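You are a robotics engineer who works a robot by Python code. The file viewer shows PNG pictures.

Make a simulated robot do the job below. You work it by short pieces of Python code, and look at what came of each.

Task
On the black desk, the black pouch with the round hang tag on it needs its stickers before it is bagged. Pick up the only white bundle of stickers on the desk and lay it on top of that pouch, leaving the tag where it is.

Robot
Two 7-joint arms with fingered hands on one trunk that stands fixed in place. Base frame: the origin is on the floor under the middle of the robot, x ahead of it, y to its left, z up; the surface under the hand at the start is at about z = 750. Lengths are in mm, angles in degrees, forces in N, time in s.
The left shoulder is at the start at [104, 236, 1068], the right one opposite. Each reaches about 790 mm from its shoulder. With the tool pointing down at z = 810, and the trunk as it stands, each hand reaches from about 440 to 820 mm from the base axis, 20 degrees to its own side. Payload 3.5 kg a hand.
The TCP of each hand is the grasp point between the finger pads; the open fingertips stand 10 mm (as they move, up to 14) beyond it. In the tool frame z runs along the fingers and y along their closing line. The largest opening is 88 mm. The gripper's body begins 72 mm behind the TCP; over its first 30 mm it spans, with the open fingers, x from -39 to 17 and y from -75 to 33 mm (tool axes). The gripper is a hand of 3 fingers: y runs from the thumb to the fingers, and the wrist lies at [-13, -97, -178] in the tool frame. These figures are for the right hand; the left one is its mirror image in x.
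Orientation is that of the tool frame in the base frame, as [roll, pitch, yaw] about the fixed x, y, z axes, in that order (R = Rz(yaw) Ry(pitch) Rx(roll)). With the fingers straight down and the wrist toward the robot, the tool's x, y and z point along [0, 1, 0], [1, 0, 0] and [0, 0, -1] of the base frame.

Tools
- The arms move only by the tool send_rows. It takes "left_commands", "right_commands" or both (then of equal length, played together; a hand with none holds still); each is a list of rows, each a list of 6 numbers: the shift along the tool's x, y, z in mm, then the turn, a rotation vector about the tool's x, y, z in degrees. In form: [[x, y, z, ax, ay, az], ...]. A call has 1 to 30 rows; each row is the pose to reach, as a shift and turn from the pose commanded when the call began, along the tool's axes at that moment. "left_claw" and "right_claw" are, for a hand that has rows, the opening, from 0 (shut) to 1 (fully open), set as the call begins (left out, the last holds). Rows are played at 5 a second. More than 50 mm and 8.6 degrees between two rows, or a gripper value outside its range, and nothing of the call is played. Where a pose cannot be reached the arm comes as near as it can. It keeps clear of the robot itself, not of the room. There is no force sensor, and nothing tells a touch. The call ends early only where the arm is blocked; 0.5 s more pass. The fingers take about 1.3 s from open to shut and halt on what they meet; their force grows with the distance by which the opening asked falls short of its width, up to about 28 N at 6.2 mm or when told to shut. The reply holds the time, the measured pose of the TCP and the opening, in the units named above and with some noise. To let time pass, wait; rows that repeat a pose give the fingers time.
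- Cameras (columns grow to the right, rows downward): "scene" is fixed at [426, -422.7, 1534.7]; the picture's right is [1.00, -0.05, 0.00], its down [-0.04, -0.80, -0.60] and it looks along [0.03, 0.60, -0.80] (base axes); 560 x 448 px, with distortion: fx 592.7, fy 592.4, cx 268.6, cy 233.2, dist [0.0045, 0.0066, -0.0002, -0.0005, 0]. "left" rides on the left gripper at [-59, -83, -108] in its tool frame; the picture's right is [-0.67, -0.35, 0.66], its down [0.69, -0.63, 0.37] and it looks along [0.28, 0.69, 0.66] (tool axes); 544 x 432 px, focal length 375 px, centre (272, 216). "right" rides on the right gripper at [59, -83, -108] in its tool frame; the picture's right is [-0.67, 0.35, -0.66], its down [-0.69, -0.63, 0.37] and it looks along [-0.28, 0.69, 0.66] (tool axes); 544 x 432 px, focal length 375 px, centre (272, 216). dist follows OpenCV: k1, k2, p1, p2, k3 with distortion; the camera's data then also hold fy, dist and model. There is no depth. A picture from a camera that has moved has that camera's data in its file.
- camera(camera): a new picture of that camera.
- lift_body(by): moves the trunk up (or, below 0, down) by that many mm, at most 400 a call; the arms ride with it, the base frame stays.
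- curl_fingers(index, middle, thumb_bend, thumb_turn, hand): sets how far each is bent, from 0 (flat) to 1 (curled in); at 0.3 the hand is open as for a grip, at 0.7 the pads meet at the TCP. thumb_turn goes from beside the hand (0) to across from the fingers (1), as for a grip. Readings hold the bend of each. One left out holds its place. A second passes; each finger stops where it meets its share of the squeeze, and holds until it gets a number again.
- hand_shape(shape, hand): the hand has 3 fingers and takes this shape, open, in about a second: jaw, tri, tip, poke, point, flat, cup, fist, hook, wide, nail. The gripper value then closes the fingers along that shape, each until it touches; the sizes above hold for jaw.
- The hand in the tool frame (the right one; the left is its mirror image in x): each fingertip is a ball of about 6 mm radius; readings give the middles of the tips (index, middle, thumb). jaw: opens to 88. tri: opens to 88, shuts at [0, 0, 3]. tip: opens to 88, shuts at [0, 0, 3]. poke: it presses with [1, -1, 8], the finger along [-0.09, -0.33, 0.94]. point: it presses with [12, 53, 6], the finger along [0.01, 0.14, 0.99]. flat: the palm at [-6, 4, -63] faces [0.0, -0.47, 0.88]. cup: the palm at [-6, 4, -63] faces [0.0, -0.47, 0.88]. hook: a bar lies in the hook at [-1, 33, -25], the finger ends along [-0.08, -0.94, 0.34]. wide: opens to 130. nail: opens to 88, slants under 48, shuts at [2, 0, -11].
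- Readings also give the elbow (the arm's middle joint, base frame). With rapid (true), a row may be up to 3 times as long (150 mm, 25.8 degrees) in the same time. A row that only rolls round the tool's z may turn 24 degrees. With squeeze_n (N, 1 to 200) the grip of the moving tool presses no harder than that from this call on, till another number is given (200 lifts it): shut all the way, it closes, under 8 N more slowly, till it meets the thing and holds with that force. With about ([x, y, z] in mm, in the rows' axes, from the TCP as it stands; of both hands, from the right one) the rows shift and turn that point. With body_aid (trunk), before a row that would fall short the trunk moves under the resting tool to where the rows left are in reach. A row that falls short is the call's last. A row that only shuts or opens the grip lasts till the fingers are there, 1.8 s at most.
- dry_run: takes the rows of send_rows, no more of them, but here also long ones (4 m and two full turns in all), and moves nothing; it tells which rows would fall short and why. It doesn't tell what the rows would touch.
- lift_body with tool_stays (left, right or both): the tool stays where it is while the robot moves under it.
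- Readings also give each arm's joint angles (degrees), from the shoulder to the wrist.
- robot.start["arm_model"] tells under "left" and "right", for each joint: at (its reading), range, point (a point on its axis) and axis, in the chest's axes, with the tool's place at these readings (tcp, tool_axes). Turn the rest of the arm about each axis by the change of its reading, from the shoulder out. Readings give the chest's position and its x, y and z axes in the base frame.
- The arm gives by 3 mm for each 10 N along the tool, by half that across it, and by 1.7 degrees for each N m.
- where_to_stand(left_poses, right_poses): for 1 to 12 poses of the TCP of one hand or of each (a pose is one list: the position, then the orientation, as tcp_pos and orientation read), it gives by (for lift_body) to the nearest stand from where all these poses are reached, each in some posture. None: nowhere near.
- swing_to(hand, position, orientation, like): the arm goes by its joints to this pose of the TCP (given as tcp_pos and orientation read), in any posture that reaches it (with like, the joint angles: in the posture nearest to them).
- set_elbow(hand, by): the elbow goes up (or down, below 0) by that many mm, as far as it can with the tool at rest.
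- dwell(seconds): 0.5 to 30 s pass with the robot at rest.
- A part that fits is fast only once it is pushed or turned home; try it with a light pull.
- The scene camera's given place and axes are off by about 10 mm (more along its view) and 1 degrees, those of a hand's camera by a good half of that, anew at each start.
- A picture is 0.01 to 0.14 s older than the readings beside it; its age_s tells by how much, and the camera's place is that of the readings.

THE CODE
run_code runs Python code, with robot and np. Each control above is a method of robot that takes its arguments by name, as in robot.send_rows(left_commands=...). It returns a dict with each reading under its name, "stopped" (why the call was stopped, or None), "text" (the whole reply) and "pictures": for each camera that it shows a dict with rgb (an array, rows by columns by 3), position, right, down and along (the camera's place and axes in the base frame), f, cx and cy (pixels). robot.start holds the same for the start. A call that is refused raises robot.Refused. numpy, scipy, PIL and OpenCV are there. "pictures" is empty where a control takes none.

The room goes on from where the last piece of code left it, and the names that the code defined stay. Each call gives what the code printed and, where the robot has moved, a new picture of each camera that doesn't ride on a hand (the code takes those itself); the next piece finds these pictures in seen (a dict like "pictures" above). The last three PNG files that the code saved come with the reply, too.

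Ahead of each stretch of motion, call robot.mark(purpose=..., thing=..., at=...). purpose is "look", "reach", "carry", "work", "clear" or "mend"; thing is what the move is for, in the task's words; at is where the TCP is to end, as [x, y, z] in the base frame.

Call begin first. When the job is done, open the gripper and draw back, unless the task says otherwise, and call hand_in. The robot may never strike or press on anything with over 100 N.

Request:
begin()

```text
The code runs in /workdir/runs/start0.
t: 0.0
left_tcp_pos: [498.2, 256.3, 1023.4]
left_orientation: [-179.9, 0.0, 90.1]
left_width: 87.9
left_shape: jaw
left_bend: [0.3, 0.3, 0.3, 0.97]
left_fingertips: [[-5.2, 49.4, 1.7], [9.1, 50.7, 3.4], [0.2, -50.4, 1.3]]
left_joint angles: [77.5, 84.6, -33.6, 124.4, 111.4, -107.5, 92.8]
left_elbow: [250.5, 497.7, 1110.5]
right_tcp_pos: [505.1, -244.4, 1004.8]
right_orientation: [-179.9, -0.1, 90.0]
right_width: 87.4
right_shape: jaw
right_bend: [0.3, 0.3, 0.3, 0.97]
right_fingertips: [[5.0, 49.4, 2.2], [-9.3, 49.8, 2.9], [-0.2, -50.2, 0.4]]
right_joint angles: [89.6, 87.9, -52.8, 125.9, -132.4, 95.7, -146.0]
right_elbow: [247.9, -492.2, 1140.5]
trunk travel left (down, up): [-150.0, 305.0]
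chest position: [46.8, 0.6, 1067.1]
chest axes: [[0.9694, 0.0004, -0.2453], [-0.0004, 1.0, 0.0], [0.2453, 0.0001, 0.9694]]
at 0 s; pictures: scene
```

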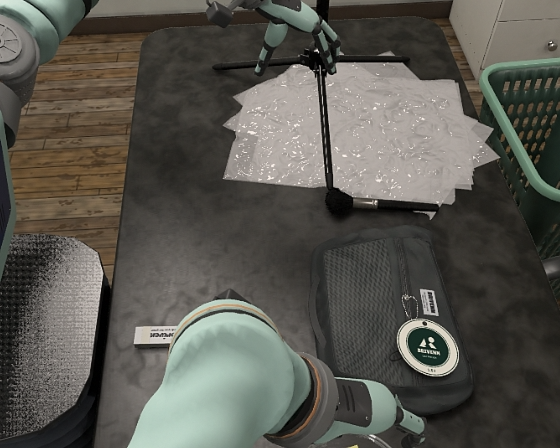

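```python
from PIL import Image
import cv2
print(robot.start.keys())
P={}
for c in ['scene','left','right']:
    r=robot.camera(camera=c)
    p=r['pictures'][c]; P[c]=p
    print(c,{k:v for k,v in p.items() if k!='rgb'})
    im=Image.fromarray(p['rgb']); im.resize((im.width*2,im.height*2),Image.LANCZOS).save(f'{c}0.png')
print(robot.start['arm_model'])
```

```text
dict_keys(['stopped', 'text', 't', 'left_tcp_pos', 'left_orientation', 'left_width', 'left_shape', 'left_bend', 'left_fingertips', 'left_joint angles', 'left_elbow', 'right_tcp_pos', 'right_orientation', 'right_width', 'right_shape', 'right_bend', 'right_fingertips', 'right_joint angles', 'right_elbow', 'trunk travel left (down, up)', 'chest position', 'chest axes', 'pictures', 'arm_model'])
scene {'position': array([ 426. , -422.7, 1534.7]), 'right': array([ 0.9986, -0.0534,  0.    ]), 'down': array([-0.0427, -0.7997, -0.5989]), 'along': array([ 0.032 ,  0.5981, -0.8008]), 'f': 592.7, 'cx': 268.6, 'cy': 233.2, 'fy': 592.4, 'dist': array([ 0.0045,  0.0066, -0.0002, -0.0005,  0.    ]), 'model': 'radial', 'age_s': 0.089}
left {'position': array([ 416.6,  197.2, 1132.4]), 'right': array([-0.3477, -0.6713, -0.6545]), 'down': array([-0.6316,  0.6836, -0.3657]), 'along': array([ 0.6929,  0.2862, -0.6617]), 'f': 375.0, 'cx': 272.0, 'cy': 216.0, 'age_s': 0.051}
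right {'position': array([ 422.3, -184.5, 1111. ]), 'right': array([ 0.3496, -0.6687,  0.6562]), 'down': array([-0.6301, -0.6862, -0.3636]), 'along': array([ 0.6934, -0.2864, -0.6612]), 'f': 375.0, 'cx': 272.0, 'cy': 216.0, 'age_s': 0.046}
{'left': {'at': [77.53, 84.61, -33.58, 124.42, 111.41, -107.54, 92.78], 'range': [[-66.0, 170.0], [-23.0, 147.0], [-147.0, 147.0], [2.0, 144.0], [-164.0, 164.0], [-164.0, 164.0], [-172.0, 172.0]], 'point': [[35.9, 173.0, 0.5], [55.3, 235.8, 15.5], [89.1, 317.7, 33.1], [187.5, 496.9, 91.9], [239.1, 433.9, 142.6], [306.5, 268.5, 219.2], [349.5, 268.5, 184.9]], 'axis': [[0.0011, -0.9553, -0.2955], [0.2126, -0.2886, 0.9336], [-0.3741, -0.9066, -0.1951], [0.6345, -0.0969, -0.7668], [-0.3465, 0.8512, -0.3942], [-0.9308, 0.0405, -0.3632], [-0.781, -0.0003, 0.6245]], 'slides': [False, False, False, False, False, False, False], 'tcp': [444.5, 255.8, 71.0], 'tool_axes': [[-0.0012, 1.0, -0.0009], [0.9688, 0.0014, 0.2479], [0.2479, -0.0006, -0.9688]]}, 'right': {'at': [89.64, 87.88, -52.79, 125.87, -132.42, 95.68, -146.02], 'range': [[-66.0, 170.0], [-23.0, 147.0], [-147.0, 147.0], [2.0, 144.0], [-164.0, 164.0], [-164.0, 164.0], [-172.0, 172.0]], 'point': [[35.9, -173.0, 0.5], [55.8, -234.6, 19.5], [85.5, -316.1, 44.6], [176.8, -493.9, 117.6], [235.5, -427.6, 154.6], [316.6, -257.3, 201.3], [359.6, -257.3, 167.0]], 'axis': [[-0.0011, -0.9553, 0.2955], [-0.0028, -0.2955, -0.9553], [0.3296, -0.9022, 0.2781], [-0.5687, 0.0454, 0.8213], [0.4176, 0.8762, 0.2407], [0.088, 0.7185, -0.69], [0.7807, 0.0005, -0.6249]], 'slides': [False, False, False, False, False, False, False], 'tcp': [454.5, -244.5, 53.0], 'tool_axes': [[-0.0001, 1.0, 0.0006], [0.9689, 0.0, 0.2474], [0.2474, 0.0006, -0.9689]]}}
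at 0 s; pictures: scene0.png, left0.png, right0.png
```

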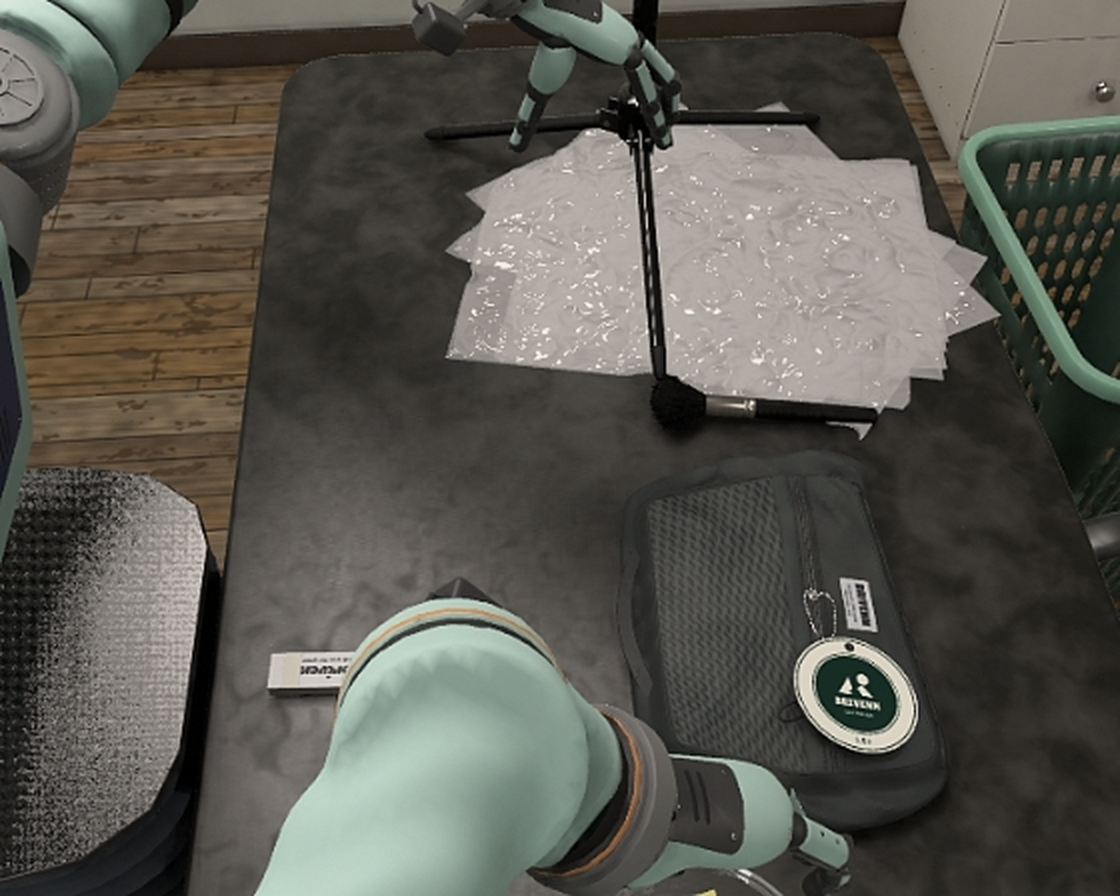

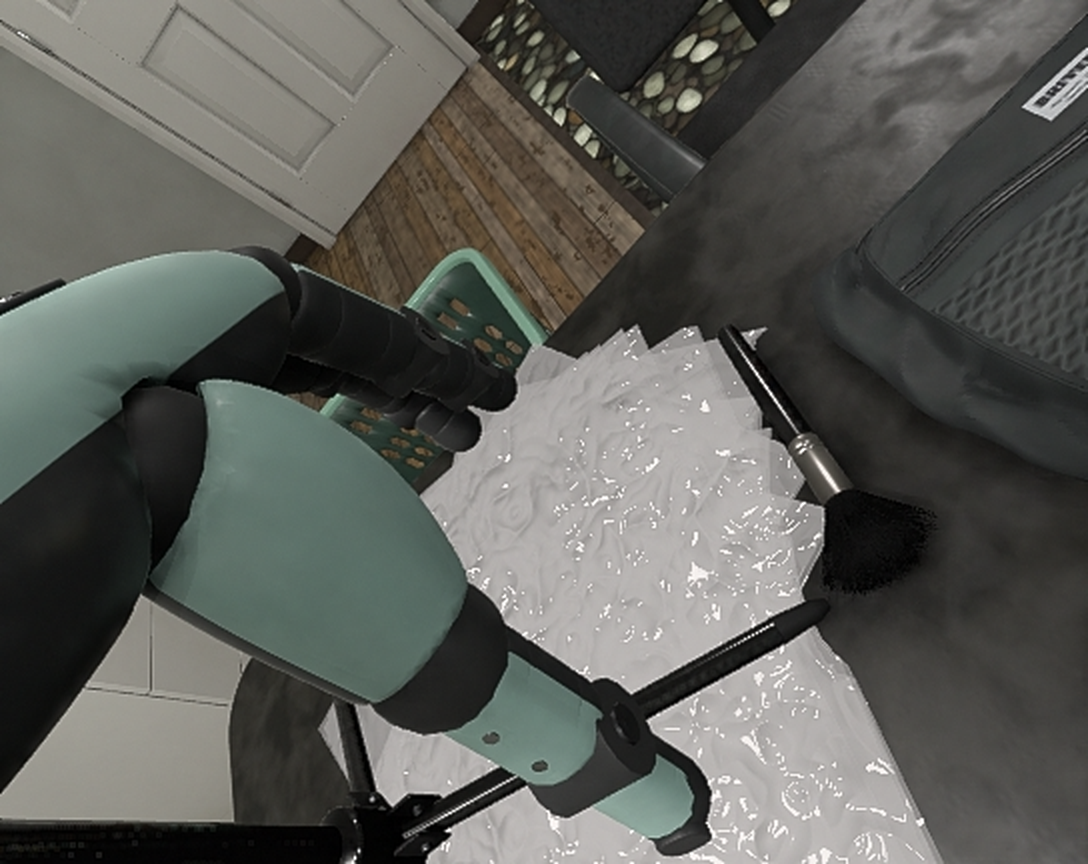

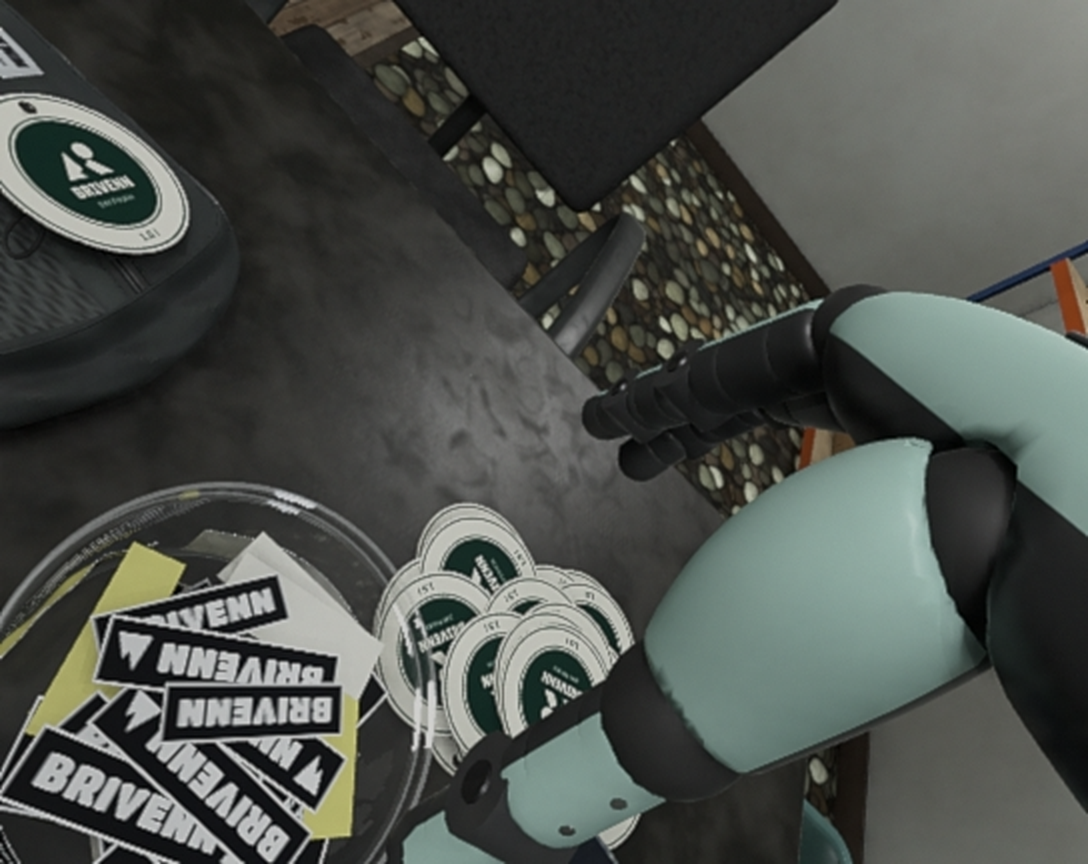

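```python
from scipy.spatial.transform import Rotation as Rot
def ray(p,u,v):
    x=(u-p['cx'])/p['f']; y=(v-p['cy'])/p.get('fy',p['f'])
    if 'dist' in p:
        K=np.array([[p['f'],0,p['cx']],[0,p['fy'],p['cy']],[0,0,1]])
        x,y=cv2.undistortPoints(np.array([[[u,v]]],float),K,np.array(p['dist']))[0,0]
    d=p['along']+x*p['right']+y*p['down']
    return np.array(p['position'],float),d/np.linalg.norm(d)
def onz(p,u,v,z):
    o,d=ray(p,u,v); return o+d*(z-o[2])/d[2]
def proj(p,X):
    d=np.array(X,float)-p['position']
    z=d@p['along']
    return np.array([p['cx']+p['f']*(d@p['right'])/z,p['cy']+p.get('fy',p['f'])*(d@p['down'])/z])
def tri(*obs):
    A=np.zeros((3,3));b=np.zeros(3);rs=[]
    for p,u,v in obs:
        o,d=ray(p,u,v);M=np.eye(3)-np.outer(d,d);A+=M;b+=M@o;rs.append((o,d))
    X=np.linalg.solve(A,b)
    return X,[round(float(np.linalg.norm(np.cross(X-o,d))),1) for o,d in rs]
def crop(p,box,s,name,gain=1.0):
    im=Image.fromarray(np.clip(255*(p['rgb']/255.)**(1/gain),0,255).astype(np.uint8)).crop(box)
    im.resize((im.width*s,im.height*s),Image.BICUBIC).save(name)
np.set_printoptions(precision=1,suppress=True)
S=P['scene']
acc=np.mean([robot.camera(camera='scene')['pictures']['scene']['rgb'].astype(float) for i in range(6)],0)
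S=dict(S);S['rgb']=acc.astype(np.uint8)
crop(S,(110,300,210,370),10,'a.png')
crop(S,(290,210,490,430),5,'b.png',1.6)
for uv in [(135,326),(134,344),(134,348),(175,326),(168,344)]:
    print(uv,onz(S,*uv,750),onz(S,*uv,760))
for uv in [(428,347),(325,250),(395,238),(335,375),(380,310)]:
    print(uv,onz(S,*uv,750),onz(S,*uv,790))
print('edge',onz(S,141,45,750),onz(S,96,440,750))
print('tag',tri((S,428,347),(P['right'],44,87)), tri((S,424.5,323.5),(P['right'],14,53.5)))
print('brush',tri((S,377,204),(P['left'],402,222)),tri((S,437,207),(P['left'],364,165)))
print('label',tri((S,420,289.5),(P['left'],511,51)))
```

```text
(135, 326) [250.9   2.7 750. ] [253.1  -2.8 760. ]
(134, 344) [251.8 -26.6 750. ] [254.1 -31.7 760. ]
(134, 348) [252.4 -33.  750. ] [254.6 -37.9 760. ]
(175, 326) [309.9  -0.5 750. ] [311.4  -5.9 760. ]
(168, 344) [301.  -29.3 750. ] [302.6 -34.3 760. ]
(428, 347) [676.5 -54.2 750. ] [663.7 -72.9 790. ]
(325, 250) [546.7 124.6 750. ] [540.6  96.7 790. ]
(395, 238) [664.3 142.4 750. ] [652.1 113.6 790. ]
(335, 375) [537.1 -89.7 750. ] [ 531.4 -106.6  790. ]
(380, 310) [617.3  10.  750. ] [607.6 -12.1 790. ]
edge [208.7 686.5 750. ] [ 213.7 -162.5  750. ]
tag (array([669.5, -61.7, 776.5]), [4.5, 4.5]) (array([669.8, -27.9, 782.8]), [4.7, 4.7])
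brush (array([652.5, 222.7, 747.2]), [5.7, 5.7]) (array([752.9, 208.8, 750.2]), [5.6, 5.6])
label (array([684.6,  28.8, 786.3]), [12.2, 12.2])
at 0 s; pictures: a.png, b.png
```

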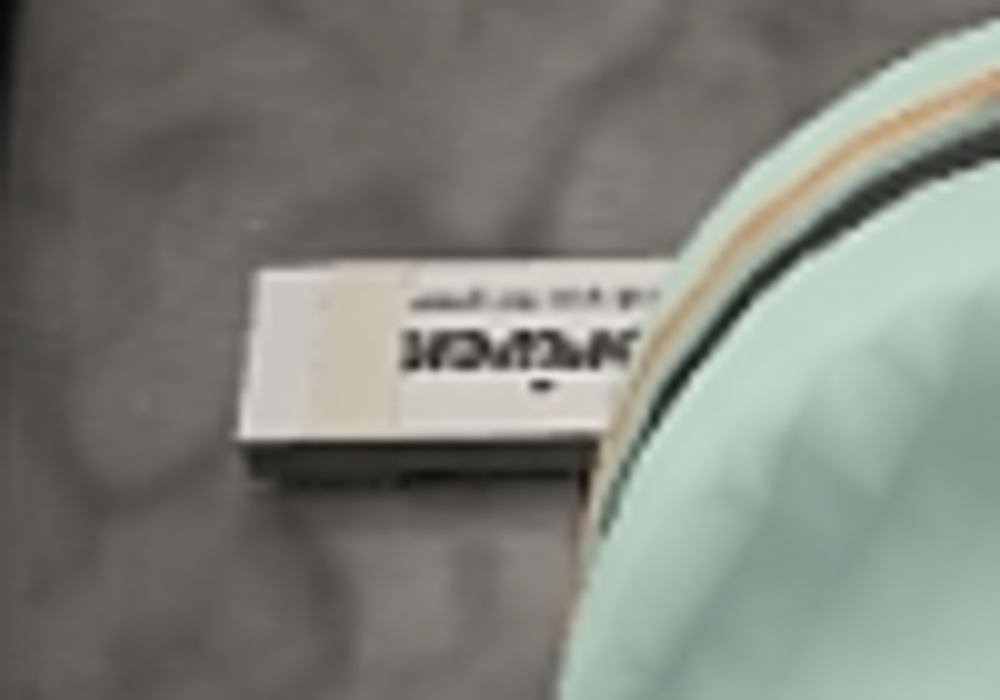

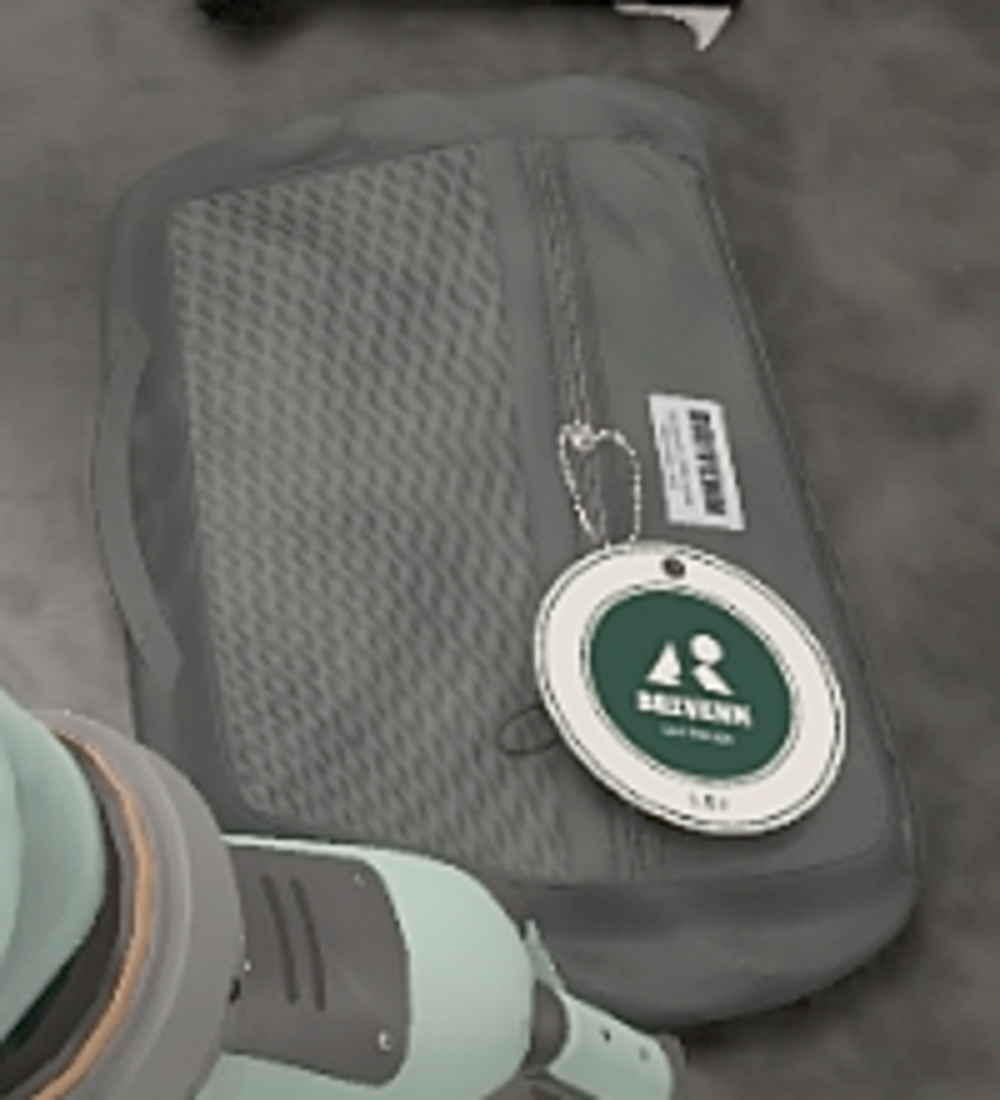

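```python
from scipy.spatial.transform import Slerp
def Rm(o): return Rot.from_euler('xyz',o,degrees=True)
cmd={h:(np.array(robot.start[h+'_tcp_pos']),Rm(robot.start[h+'_orientation'])) for h in ['left','right']}
def rows_from(c,poses):
    p0,R0=c
    return [[float(x) for x in list(R0.inv().apply(np.array(p,float)-p0))+list((R0.inv()*R).as_rotvec(degrees=True))] for p,R in poses]
def line(c,p1,R1,n):
    p0,R0=c; s=Slerp([0,1],Rot.concatenate([R0,R1]))
    return [(p0+(np.array(p1,float)-p0)*t,s(t)) for t in np.linspace(0,1,n+1)[1:]]
for h,yaw in [('left',0),('right',180)]:
    c=cmd[h]
    a=line(c,[297,-18,880],Rm([180,0,yaw]),12)
    b=line(a[-1],[297,-18,763],Rm([180,0,yaw]),3)
    d=line(b[-1],[310,-18,850],Rm([180,0,yaw]),2)
    e=line(d[-1],[590,10,830],Rm([180,0,90]),12)
    r=robot.dry_run(**{h+'_commands':rows_from(c,a+b+d+e)})
    print(h,r['text'])
    print(robot.where_to_stand(**{h+'_poses':[[297,-18,763,180,0,yaw],[590,10,795,180,0,90]]})['text'])
print('hub',tri((S,314,66),(P['left'],195,415)))
```

```text
left every row is in reach
left fingertips at the last pose, as now bent (base frame): [[639.0, 4.0, 830.0], [640.0, 18.0, 829.0], [540.0, 9.0, 831.0]]
by: 0.0
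right right hand would fall short: row 9, 10, 11 (row 9: joint 3, 4 at its end (1 is at the shoulder); short by 28.0 mm and 7.0 degrees; another posture of the arm reaches the last pose; with body_aid the robot looks for a place from which the rows are in reach)
right fingertips at the last pose, as now bent (base frame): [[637.0, 15.0, 828.0], [638.0, 1.0, 828.0], [538.0, 10.0, 829.0]]
by: 0.0
hub (array([558.4, 456.7, 875. ]), [15.1, 15.1])
at 0 s; pictures: scene
```

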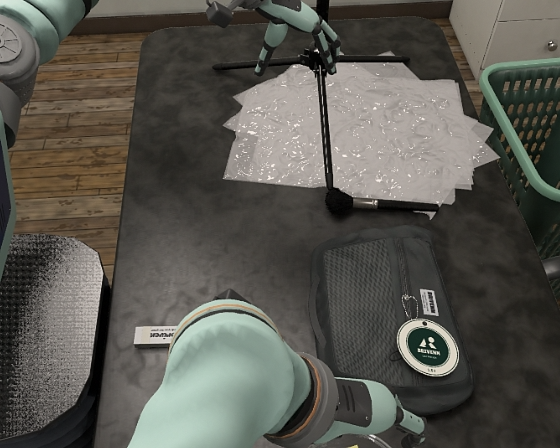

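```python
def ease(n,a=0.25):
    t=np.linspace(0,1,2001); v=np.minimum(1,np.minimum(t,1-t)/a); s=np.cumsum(v); s=(s-s[0])/(s[-1]-s[0])
    return np.interp(np.linspace(0,1,n+1)[1:],t,s)
def eline(c,p1,R1,n):
    p0,R0=c; s=Slerp([0,1],Rot.concatenate([R0,R1]))
    return [(p0+(np.array(p1,float)-p0)*t,s(min(t,1))) for t in ease(n)]
def go(poses,claw=None,**k):
    kw=dict(left_commands=rows_from(cmd['left'],poses),**k)
    if claw is not None: kw['left_claw']=claw
    r=robot.send_rows(**kw)
    cmd['left']=(np.array(poses[-1][0],float),poses[-1][1])
    print('stopped',r['stopped']); 
    for k in ['t','left_tcp_pos','left_orientation','left_width','left_fingertips','left_elbow','left_joint angles','chest position']: print(k,r[k])
    return r
def snap(c,n=4):
    ps=[robot.camera(camera=c)['pictures'][c] for i in range(n)]
    p=dict(ps[-1]); p['rgb']=np.mean([q['rgb'].astype(float) for q in ps],0).astype(np.uint8)
    for k in ['position','right','down','along']: p[k]=np.mean([q[k] for q in ps],0)
    return p
def save(p,name,s=2):
    im=Image.fromarray(p['rgb']); im.resize((im.width*s,im.height*s),Image.LANCZOS).save(name)
robot.mark(purpose='reach',thing='white bundle of stickers',at=[297,-18,850])
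r=go(eline(cmd['left'],[297,-18,850],Rm([180,0,-1]),15),claw=0.65)
L1=snap('left');S1=snap('scene');save(L1,'l1.png');save(S1,'s1.png')
```

```text
stopped None
t 4.0
left_tcp_pos [295.4, -19.6, 851.9]
left_orientation [179.9, -0.1, -1.0]
left_width 59.1
left_fingertips [[-5.3, 33.8, 4.8], [9.1, 34.4, 3.3], [0.0, -34.4, 3.6]]
left_elbow [332.6, 329.4, 899.2]
left_joint angles [60.4, 32.4, -48.8, 138.5, 94.3, -100.6, 40.8]
chest position [46.5, -0.1, 1067.9]
at 4 s; pictures: scene, l1.png, s1.png
```

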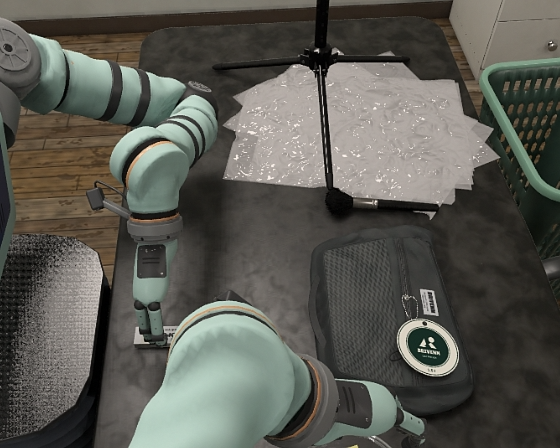

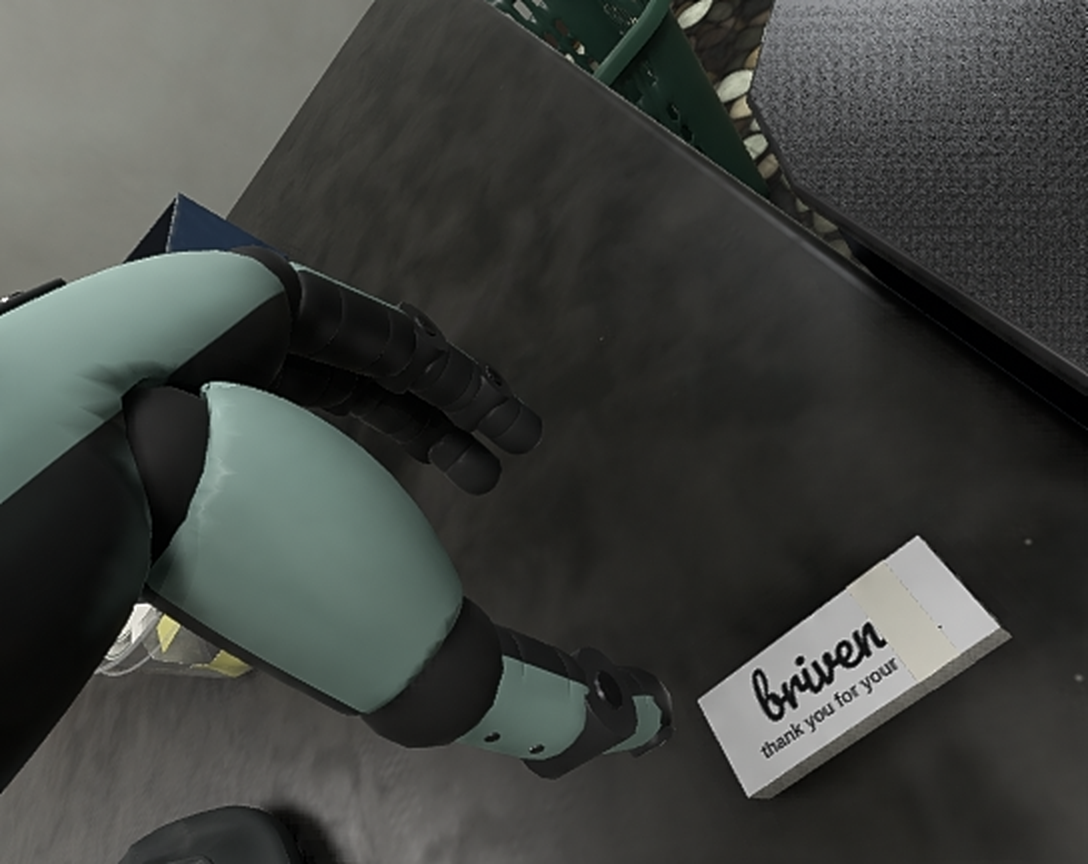

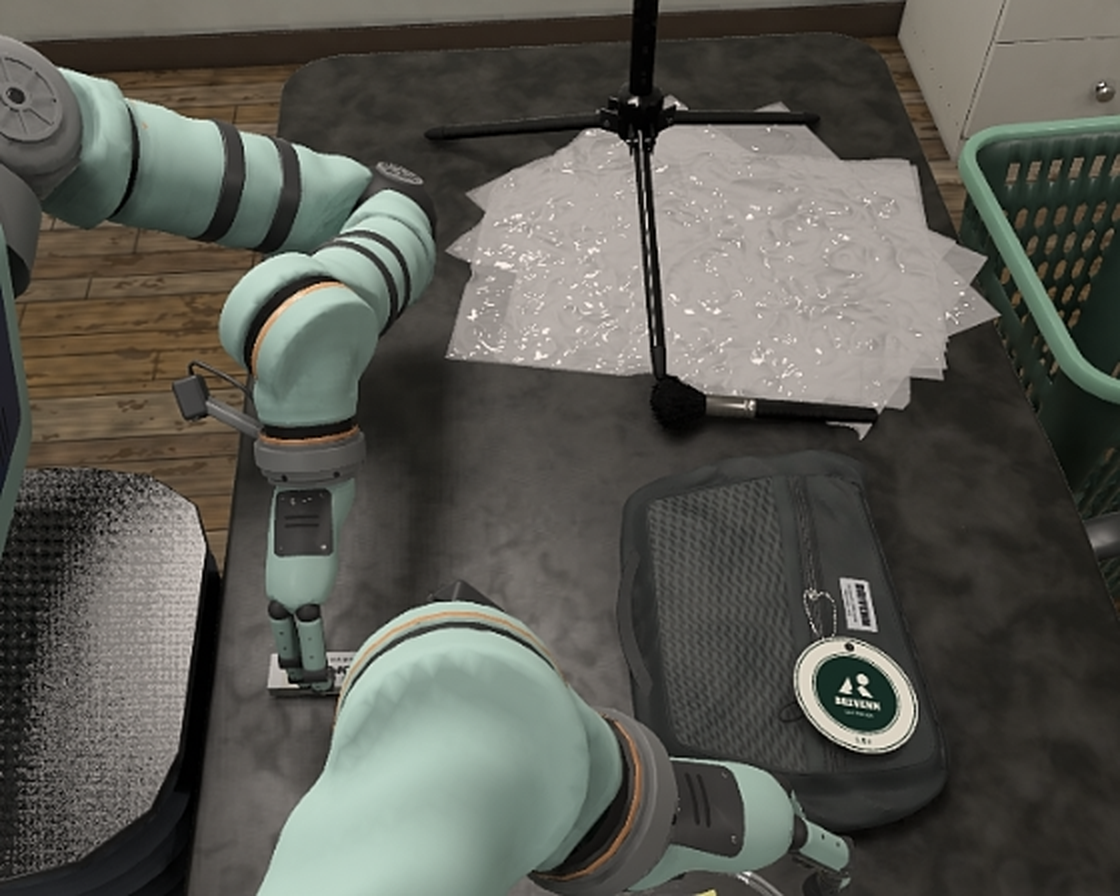

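```python
crop(L1,(335,255,520,410),6,'a.png',1.3)
crop(S1,(120,290,200,360),12,'b.png',1.3)
C=[(459.3,267.5),(500.5,313),(374.3,398.8),(348.5,350)]
for z in [755,760,765]:
    Q=np.array([onz(L1,*c,z) for c in C]); print(z,Q, Q.mean(0), [round(np.linalg.norm(Q[i]-Q[(i+1)%4]),1) for i in range(4)])
print(tri((L1,*C[0]),(S,133.8,343.7)),tri((L1,*C[1]),(S,135.5,326.7)))
Rl=Rm(r['left_orientation']);pl=np.array(r['left_tcp_pos'])
for f in r['left_fingertips']:
    X=pl+Rl.apply(f); print(X,proj(L1,X)*2,(proj(S1,X)-[120,290])*12)
print({k:v for k,v in L1.items() if k!='rgb'})
```

```text
755 [[246.2 -20.5 755. ]
 [247.5   8.5 755. ]
 [326.    5.1 755. ]
 [324.8 -24.4 755. ]] [286.1  -7.8 755. ] [np.float64(29.1), np.float64(78.5), np.float64(29.5), np.float64(78.6)]
760 [[246.1 -18.4 760. ]
 [247.3   9.9 760. ]
 [323.8   6.6 760. ]
 [322.7 -22.2 760. ]] [285.  -6. 760.] [np.float64(28.4), np.float64(76.6), np.float64(28.8), np.float64(76.7)]
765 [[245.9 -16.3 765. ]
 [247.1  11.3 765. ]
 [321.7   8.  765. ]
 [320.6 -20.  765. ]] [283.8  -4.2 765. ] [np.float64(27.7), np.float64(74.7), np.float64(28.0), np.float64(74.8)]
(array([248.5, -24.1, 745.1]), [2.0, 2.0]) (array([249. ,   5.3, 742.3]), [1.0, 1.0])
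[289.5 -53.3 847.1] [535.  446.1] [336.8 450.8]
[303.9 -54.2 848.7] [488.8 483.9] [468.2 444.8]
[296.   14.8 848.2] [647.2 727.8] [433.6 -93.2]
{'position': array([238.6,  65.8, 960.4]), 'right': array([-0.7,  0.4, -0.7]), 'down': array([ 0.7,  0.6, -0.4]), 'along': array([ 0.3, -0.7, -0.7]), 'f': 375.0, 'cx': 272.0, 'cy': 216.0, 'age_s': 0.029}
at 4 s; pictures: a.png, b.png
```

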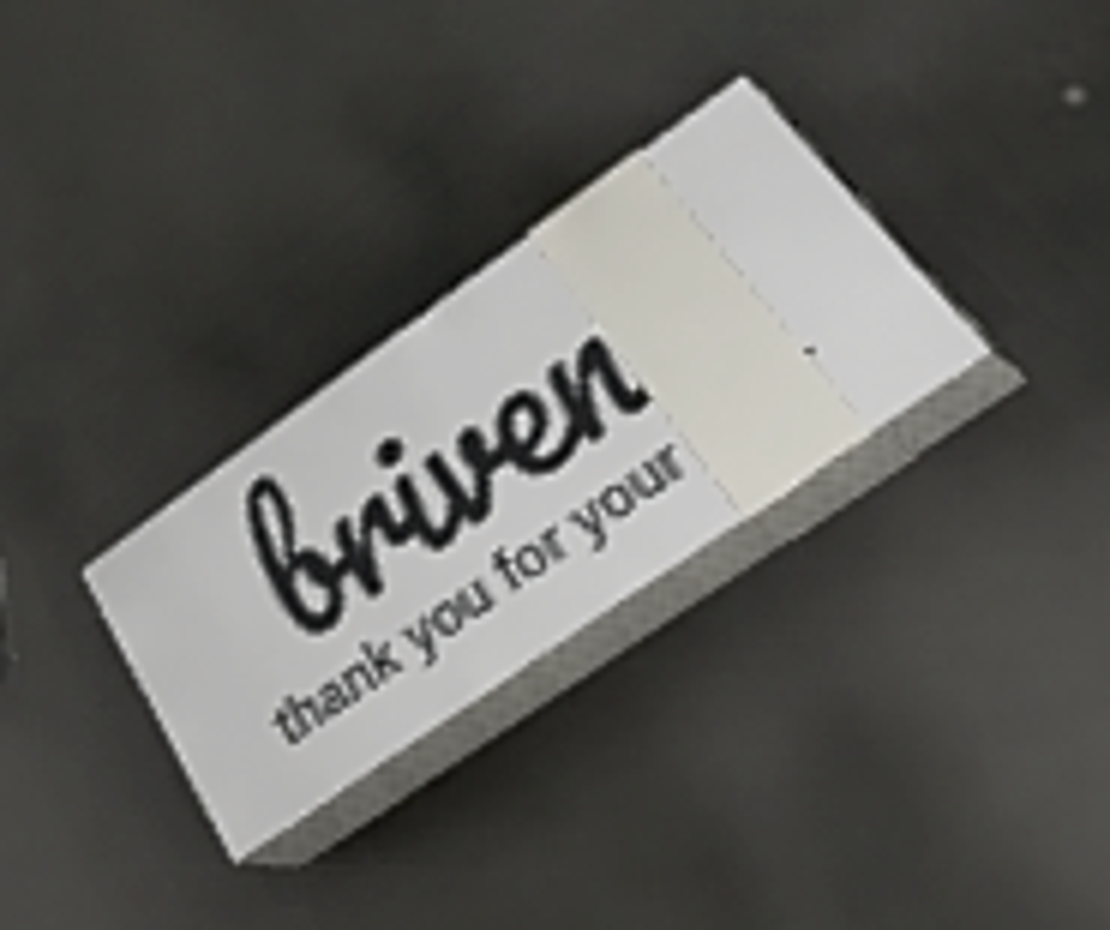

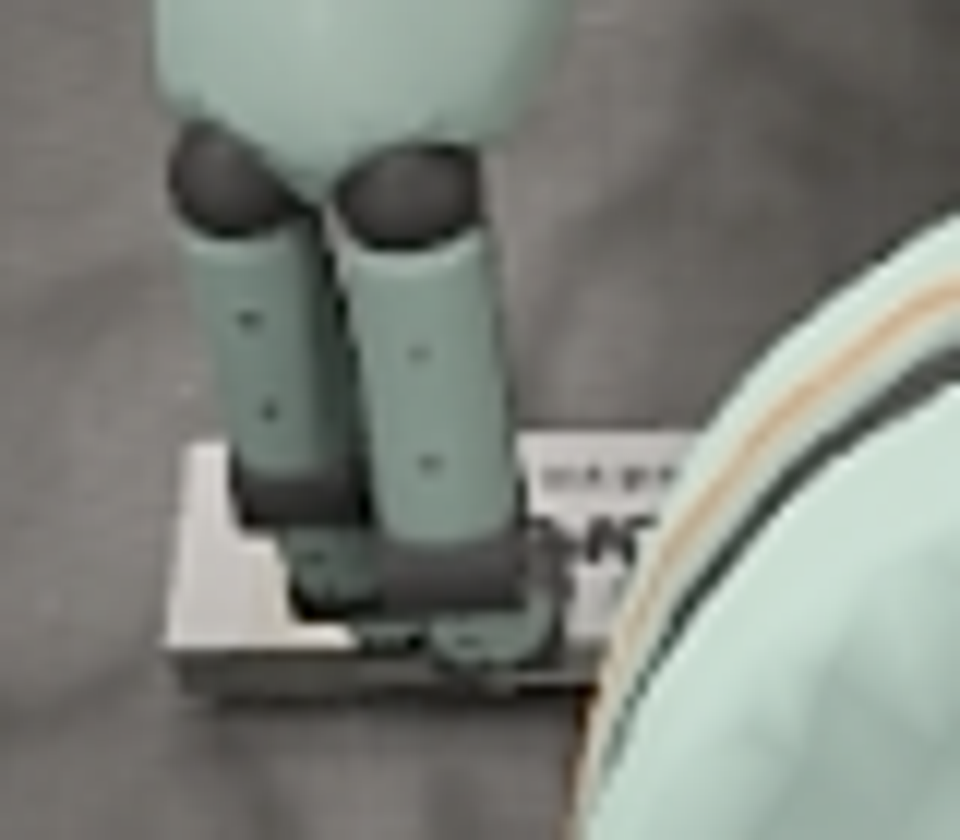

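```python
def overlay(p,r,box,s,name,gain=2.0):
    a=np.clip(255*(p['rgb']/255.)**(1/gain),0,255).astype(np.uint8)
    im=Image.fromarray(a).crop(box); im=np.array(im.resize((im.width*s,im.height*s),Image.BICUBIC))
    Rl=Rm(r['left_orientation']);pl=np.array(r['left_tcp_pos'])
    for f in r['left_fingertips']:
        X=pl+Rl.apply(f); uv=(proj(p,X)+0.5-np.array(box[:2]))*s; rad=6*p['f']/((X-p['position'])@p['along'])*s
        cv2.circle(im,(int(uv[0]),int(uv[1])),int(rad),(255,0,0),1); print(uv,rad)
    Image.fromarray(im).save(name)
r1=r
overlay(L1,r1,(190,170,370,400),5,'a.png')
overlay(P['left'],robot.start,(190,160,380,432),4,'b.png')
```

```text
[390.  267.8] 65.40493232279925
[274.4 362.3] 64.085302920756
[670.6 972. ] 89.69784885253145
[252.4 181.5] 50.13030407490581
[182.8 260.5] 48.48269793252199
[ 619.8 1047.7] 80.7243244488273
at 4 s; pictures: a.png, b.png
```

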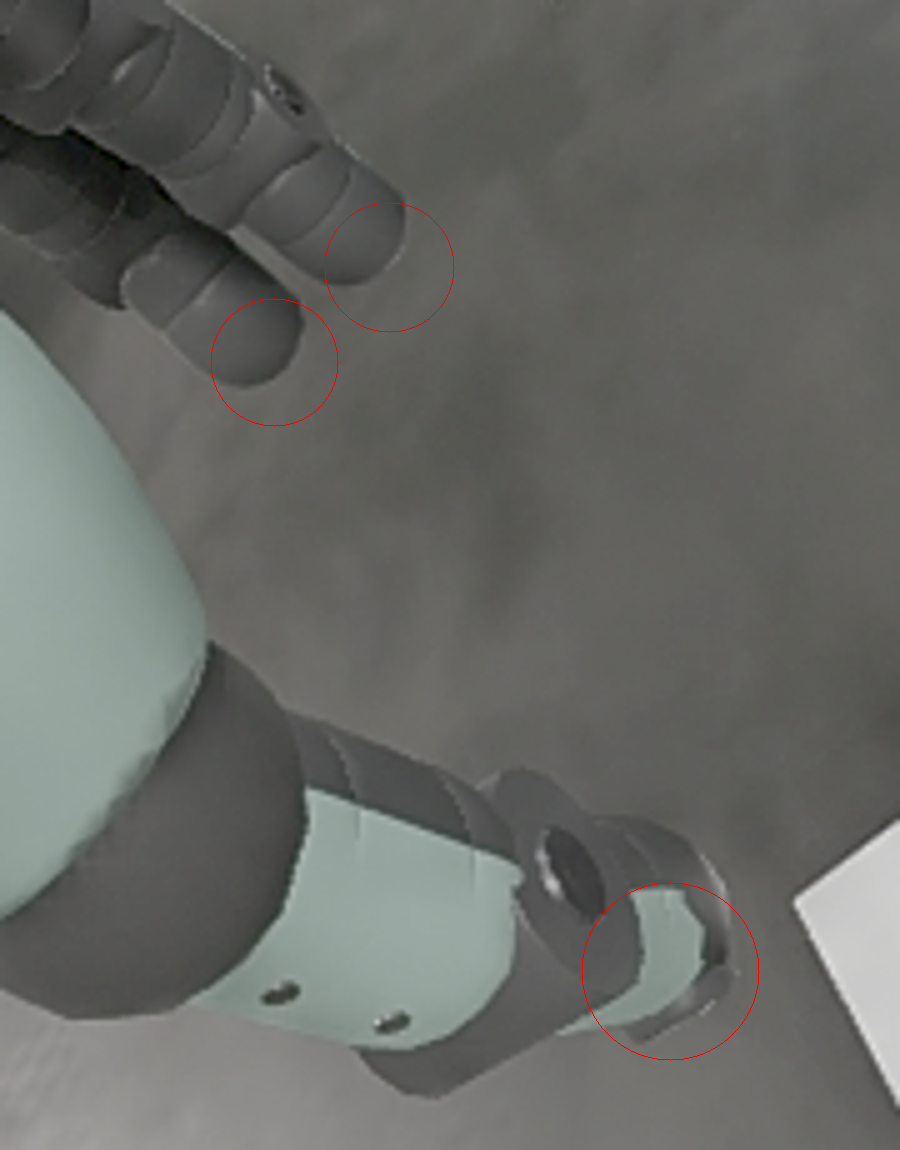

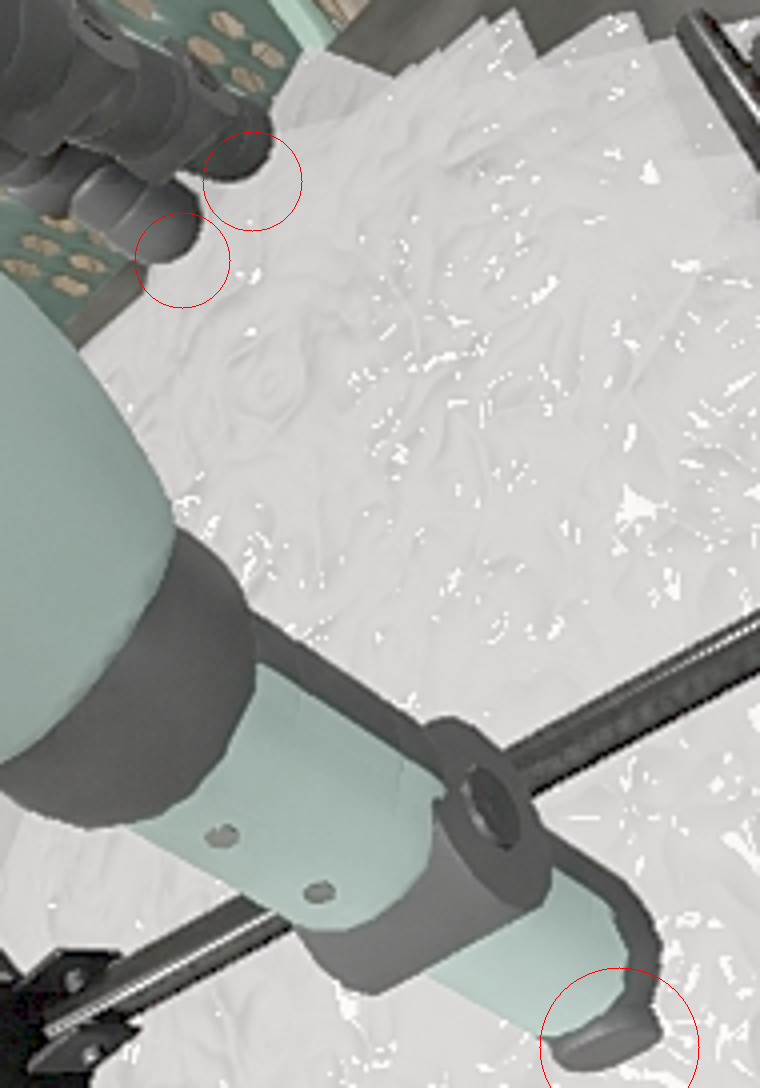

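```python
robot.mark(purpose='reach',thing='white bundle of stickers',at=[285,-1,790])
r2=go(eline(cmd['left'],[285,-1,790],Rm([180,0,-2.5]),5))
L2=snap('left');S2=snap('scene');save(L2,'l1.png');crop(S2,(110,280,210,370),10,'b.png',1.3)
```

```text
stopped None
t 5.4
left_tcp_pos [284.6, -0.3, 792.2]
left_orientation [179.9, -0.3, -2.4]
left_width 59.1
left_fingertips [[-5.3, 33.8, 4.8], [9.1, 34.4, 3.3], [0.0, -34.4, 3.6]]
left_elbow [280.3, 355.4, 847.1]
left_joint angles [46.6, 33.8, -50.7, 138.8, 84.6, -97.6, 28.3]
chest position [46.9, -1.2, 1067.0]
at 5 s; pictures: scene, l1.png, b.png
```

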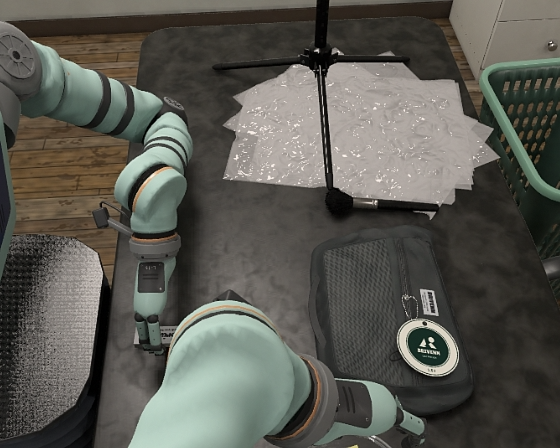

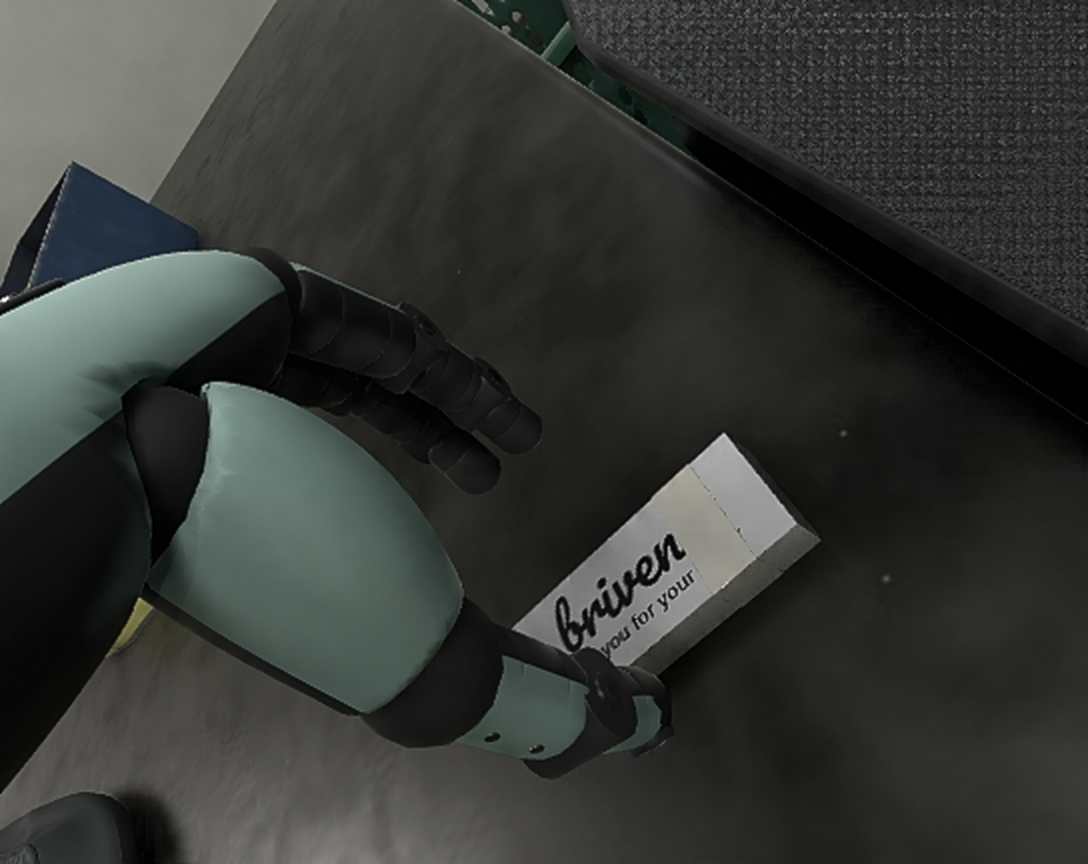

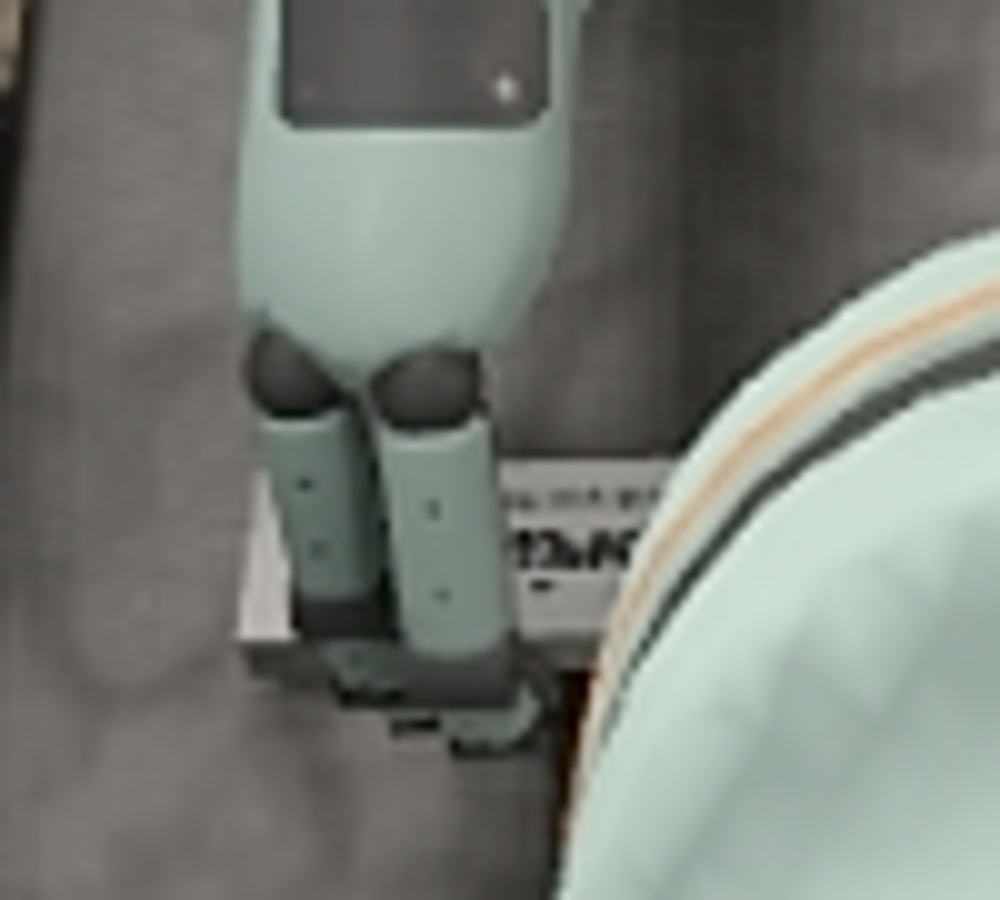

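```python
crop(L2,(270,200,460,345),6,'a.png',1.5)
def speck(p,u,v,w=4):
    g=p['rgb'].astype(float).mean(2)[int(v)-w:int(v)+w+1,int(u)-w:int(u)+w+1]; g=np.clip(g-np.median(g)-4,0,None)
    yy,xx=np.mgrid[int(v)-w:int(v)+w+1,int(u)-w:int(u)+w+1]; return (g*xx).sum()/g.sum(),(g*yy).sum()/g.sum()
for a,b in [((514,270),(421,216)),((539,339),(443,289)),((300,169),(229,135))]:
    a=speck(L1,*a);b=speck(L2,*b);print(a,b,tri((L1,*a),(L2,*b)))
for a,b in [((458.5,267),(361.7,215.8)),((499.6,313),(398.3,260.7)),((505.5,318),(410,269.3))]:
    print(tri((L1,*a),(L2,*b)))
def corr(p,dr=3.5,dd=4.0):
    q=dict(p); q['position']=p['position']+dr*p['right']+dd*p['down']; return q
for a,b in [((458.5,267),(361.7,215.8)),((499.6,313),(398.3,260.7)),((505.5,318),(410,269.3))]:
    print('corr',tri((corr(L1),*a),(corr(L2),*b)))
print(L2['position'],L1['position'])
```

```text
(np.float64(513.5904191616767), np.float64(270.4023952095808)) (np.float64(421.2886723507918), np.float64(216.2289890377588)) (array([229. ,  -5. , 748.5]), [0.2, 0.2])
(np.float64(538.9868995633187), np.float64(338.4768558951965)) (np.float64(442.6381288614298), np.float64(288.9064430714916)) (array([243.8,  24.5, 748.4]), [0.2, 0.2])
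(np.float64(300.2671755725191), np.float64(168.89312977099237)) (np.float64(229.07092198581557), np.float64(135.53191489361703)) (array([ 282.3, -172.2,  750.2]), [0.1, 0.1])
(array([246.4, -18.5, 760.8]), [0.2, 0.2])
(array([247.6,  10. , 761.1]), [0.1, 0.1])
(array([247.9,  10.1, 749.5]), [0.2, 0.2])
corr (array([246.9, -14.7, 757.2]), [0.3, 0.3])
corr (array([248.1,  13.8, 757.5]), [0.2, 0.2])
corr (array([248.4,  13.9, 745.9]), [0.3, 0.3])
[229.4  85.8 898.6] [238.6  65.8 960.4]
at 5 s; pictures: a.png
```

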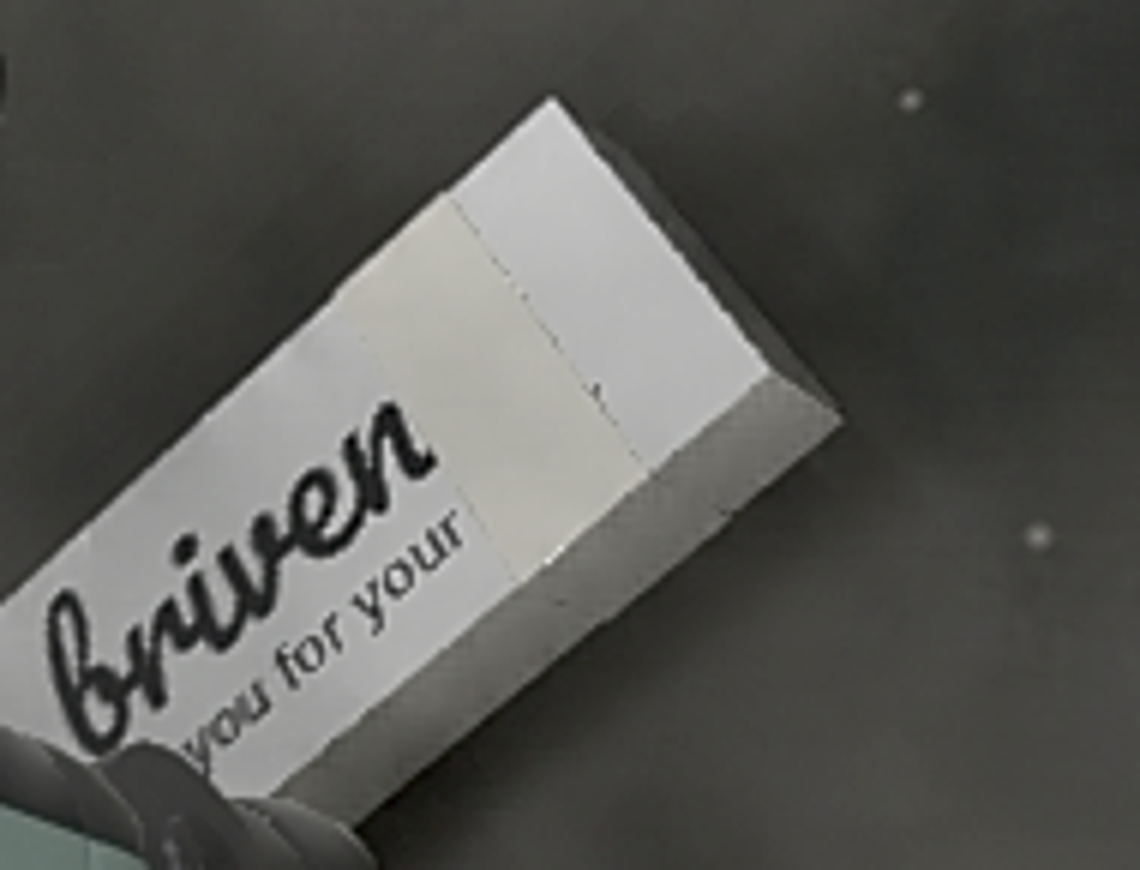

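```python
robot.mark(purpose='reach',thing='white bundle of stickers',at=[285,-3,759])
r3=go(eline(cmd['left'],[285,-3.5,757.5],Rm([180,0,-2.5]),5),claw=0.52)
L3=snap('left');S3=snap('scene');crop(L3,(170,140,420,400),4,'a.png',1.8);crop(S3,(110,290,210,380),10,'b.png',1.3)
```

```text
stopped None
t 6.8
left_tcp_pos [285.6, -2.5, 760.3]
left_orientation [179.9, 0.0, -2.4]
left_width 44.8
left_fingertips [[-5.8, 29.6, 2.8], [9.2, 28.8, 3.5], [-0.5, -29.5, 2.3]]
left_elbow [256.5, 356.5, 835.0]
left_joint angles [42.1, 33.0, -52.4, 135.4, 79.2, -94.2, 22.0]
chest position [46.9, -1.3, 1067.0]
at 7 s; pictures: scene, a.png, b.png
```

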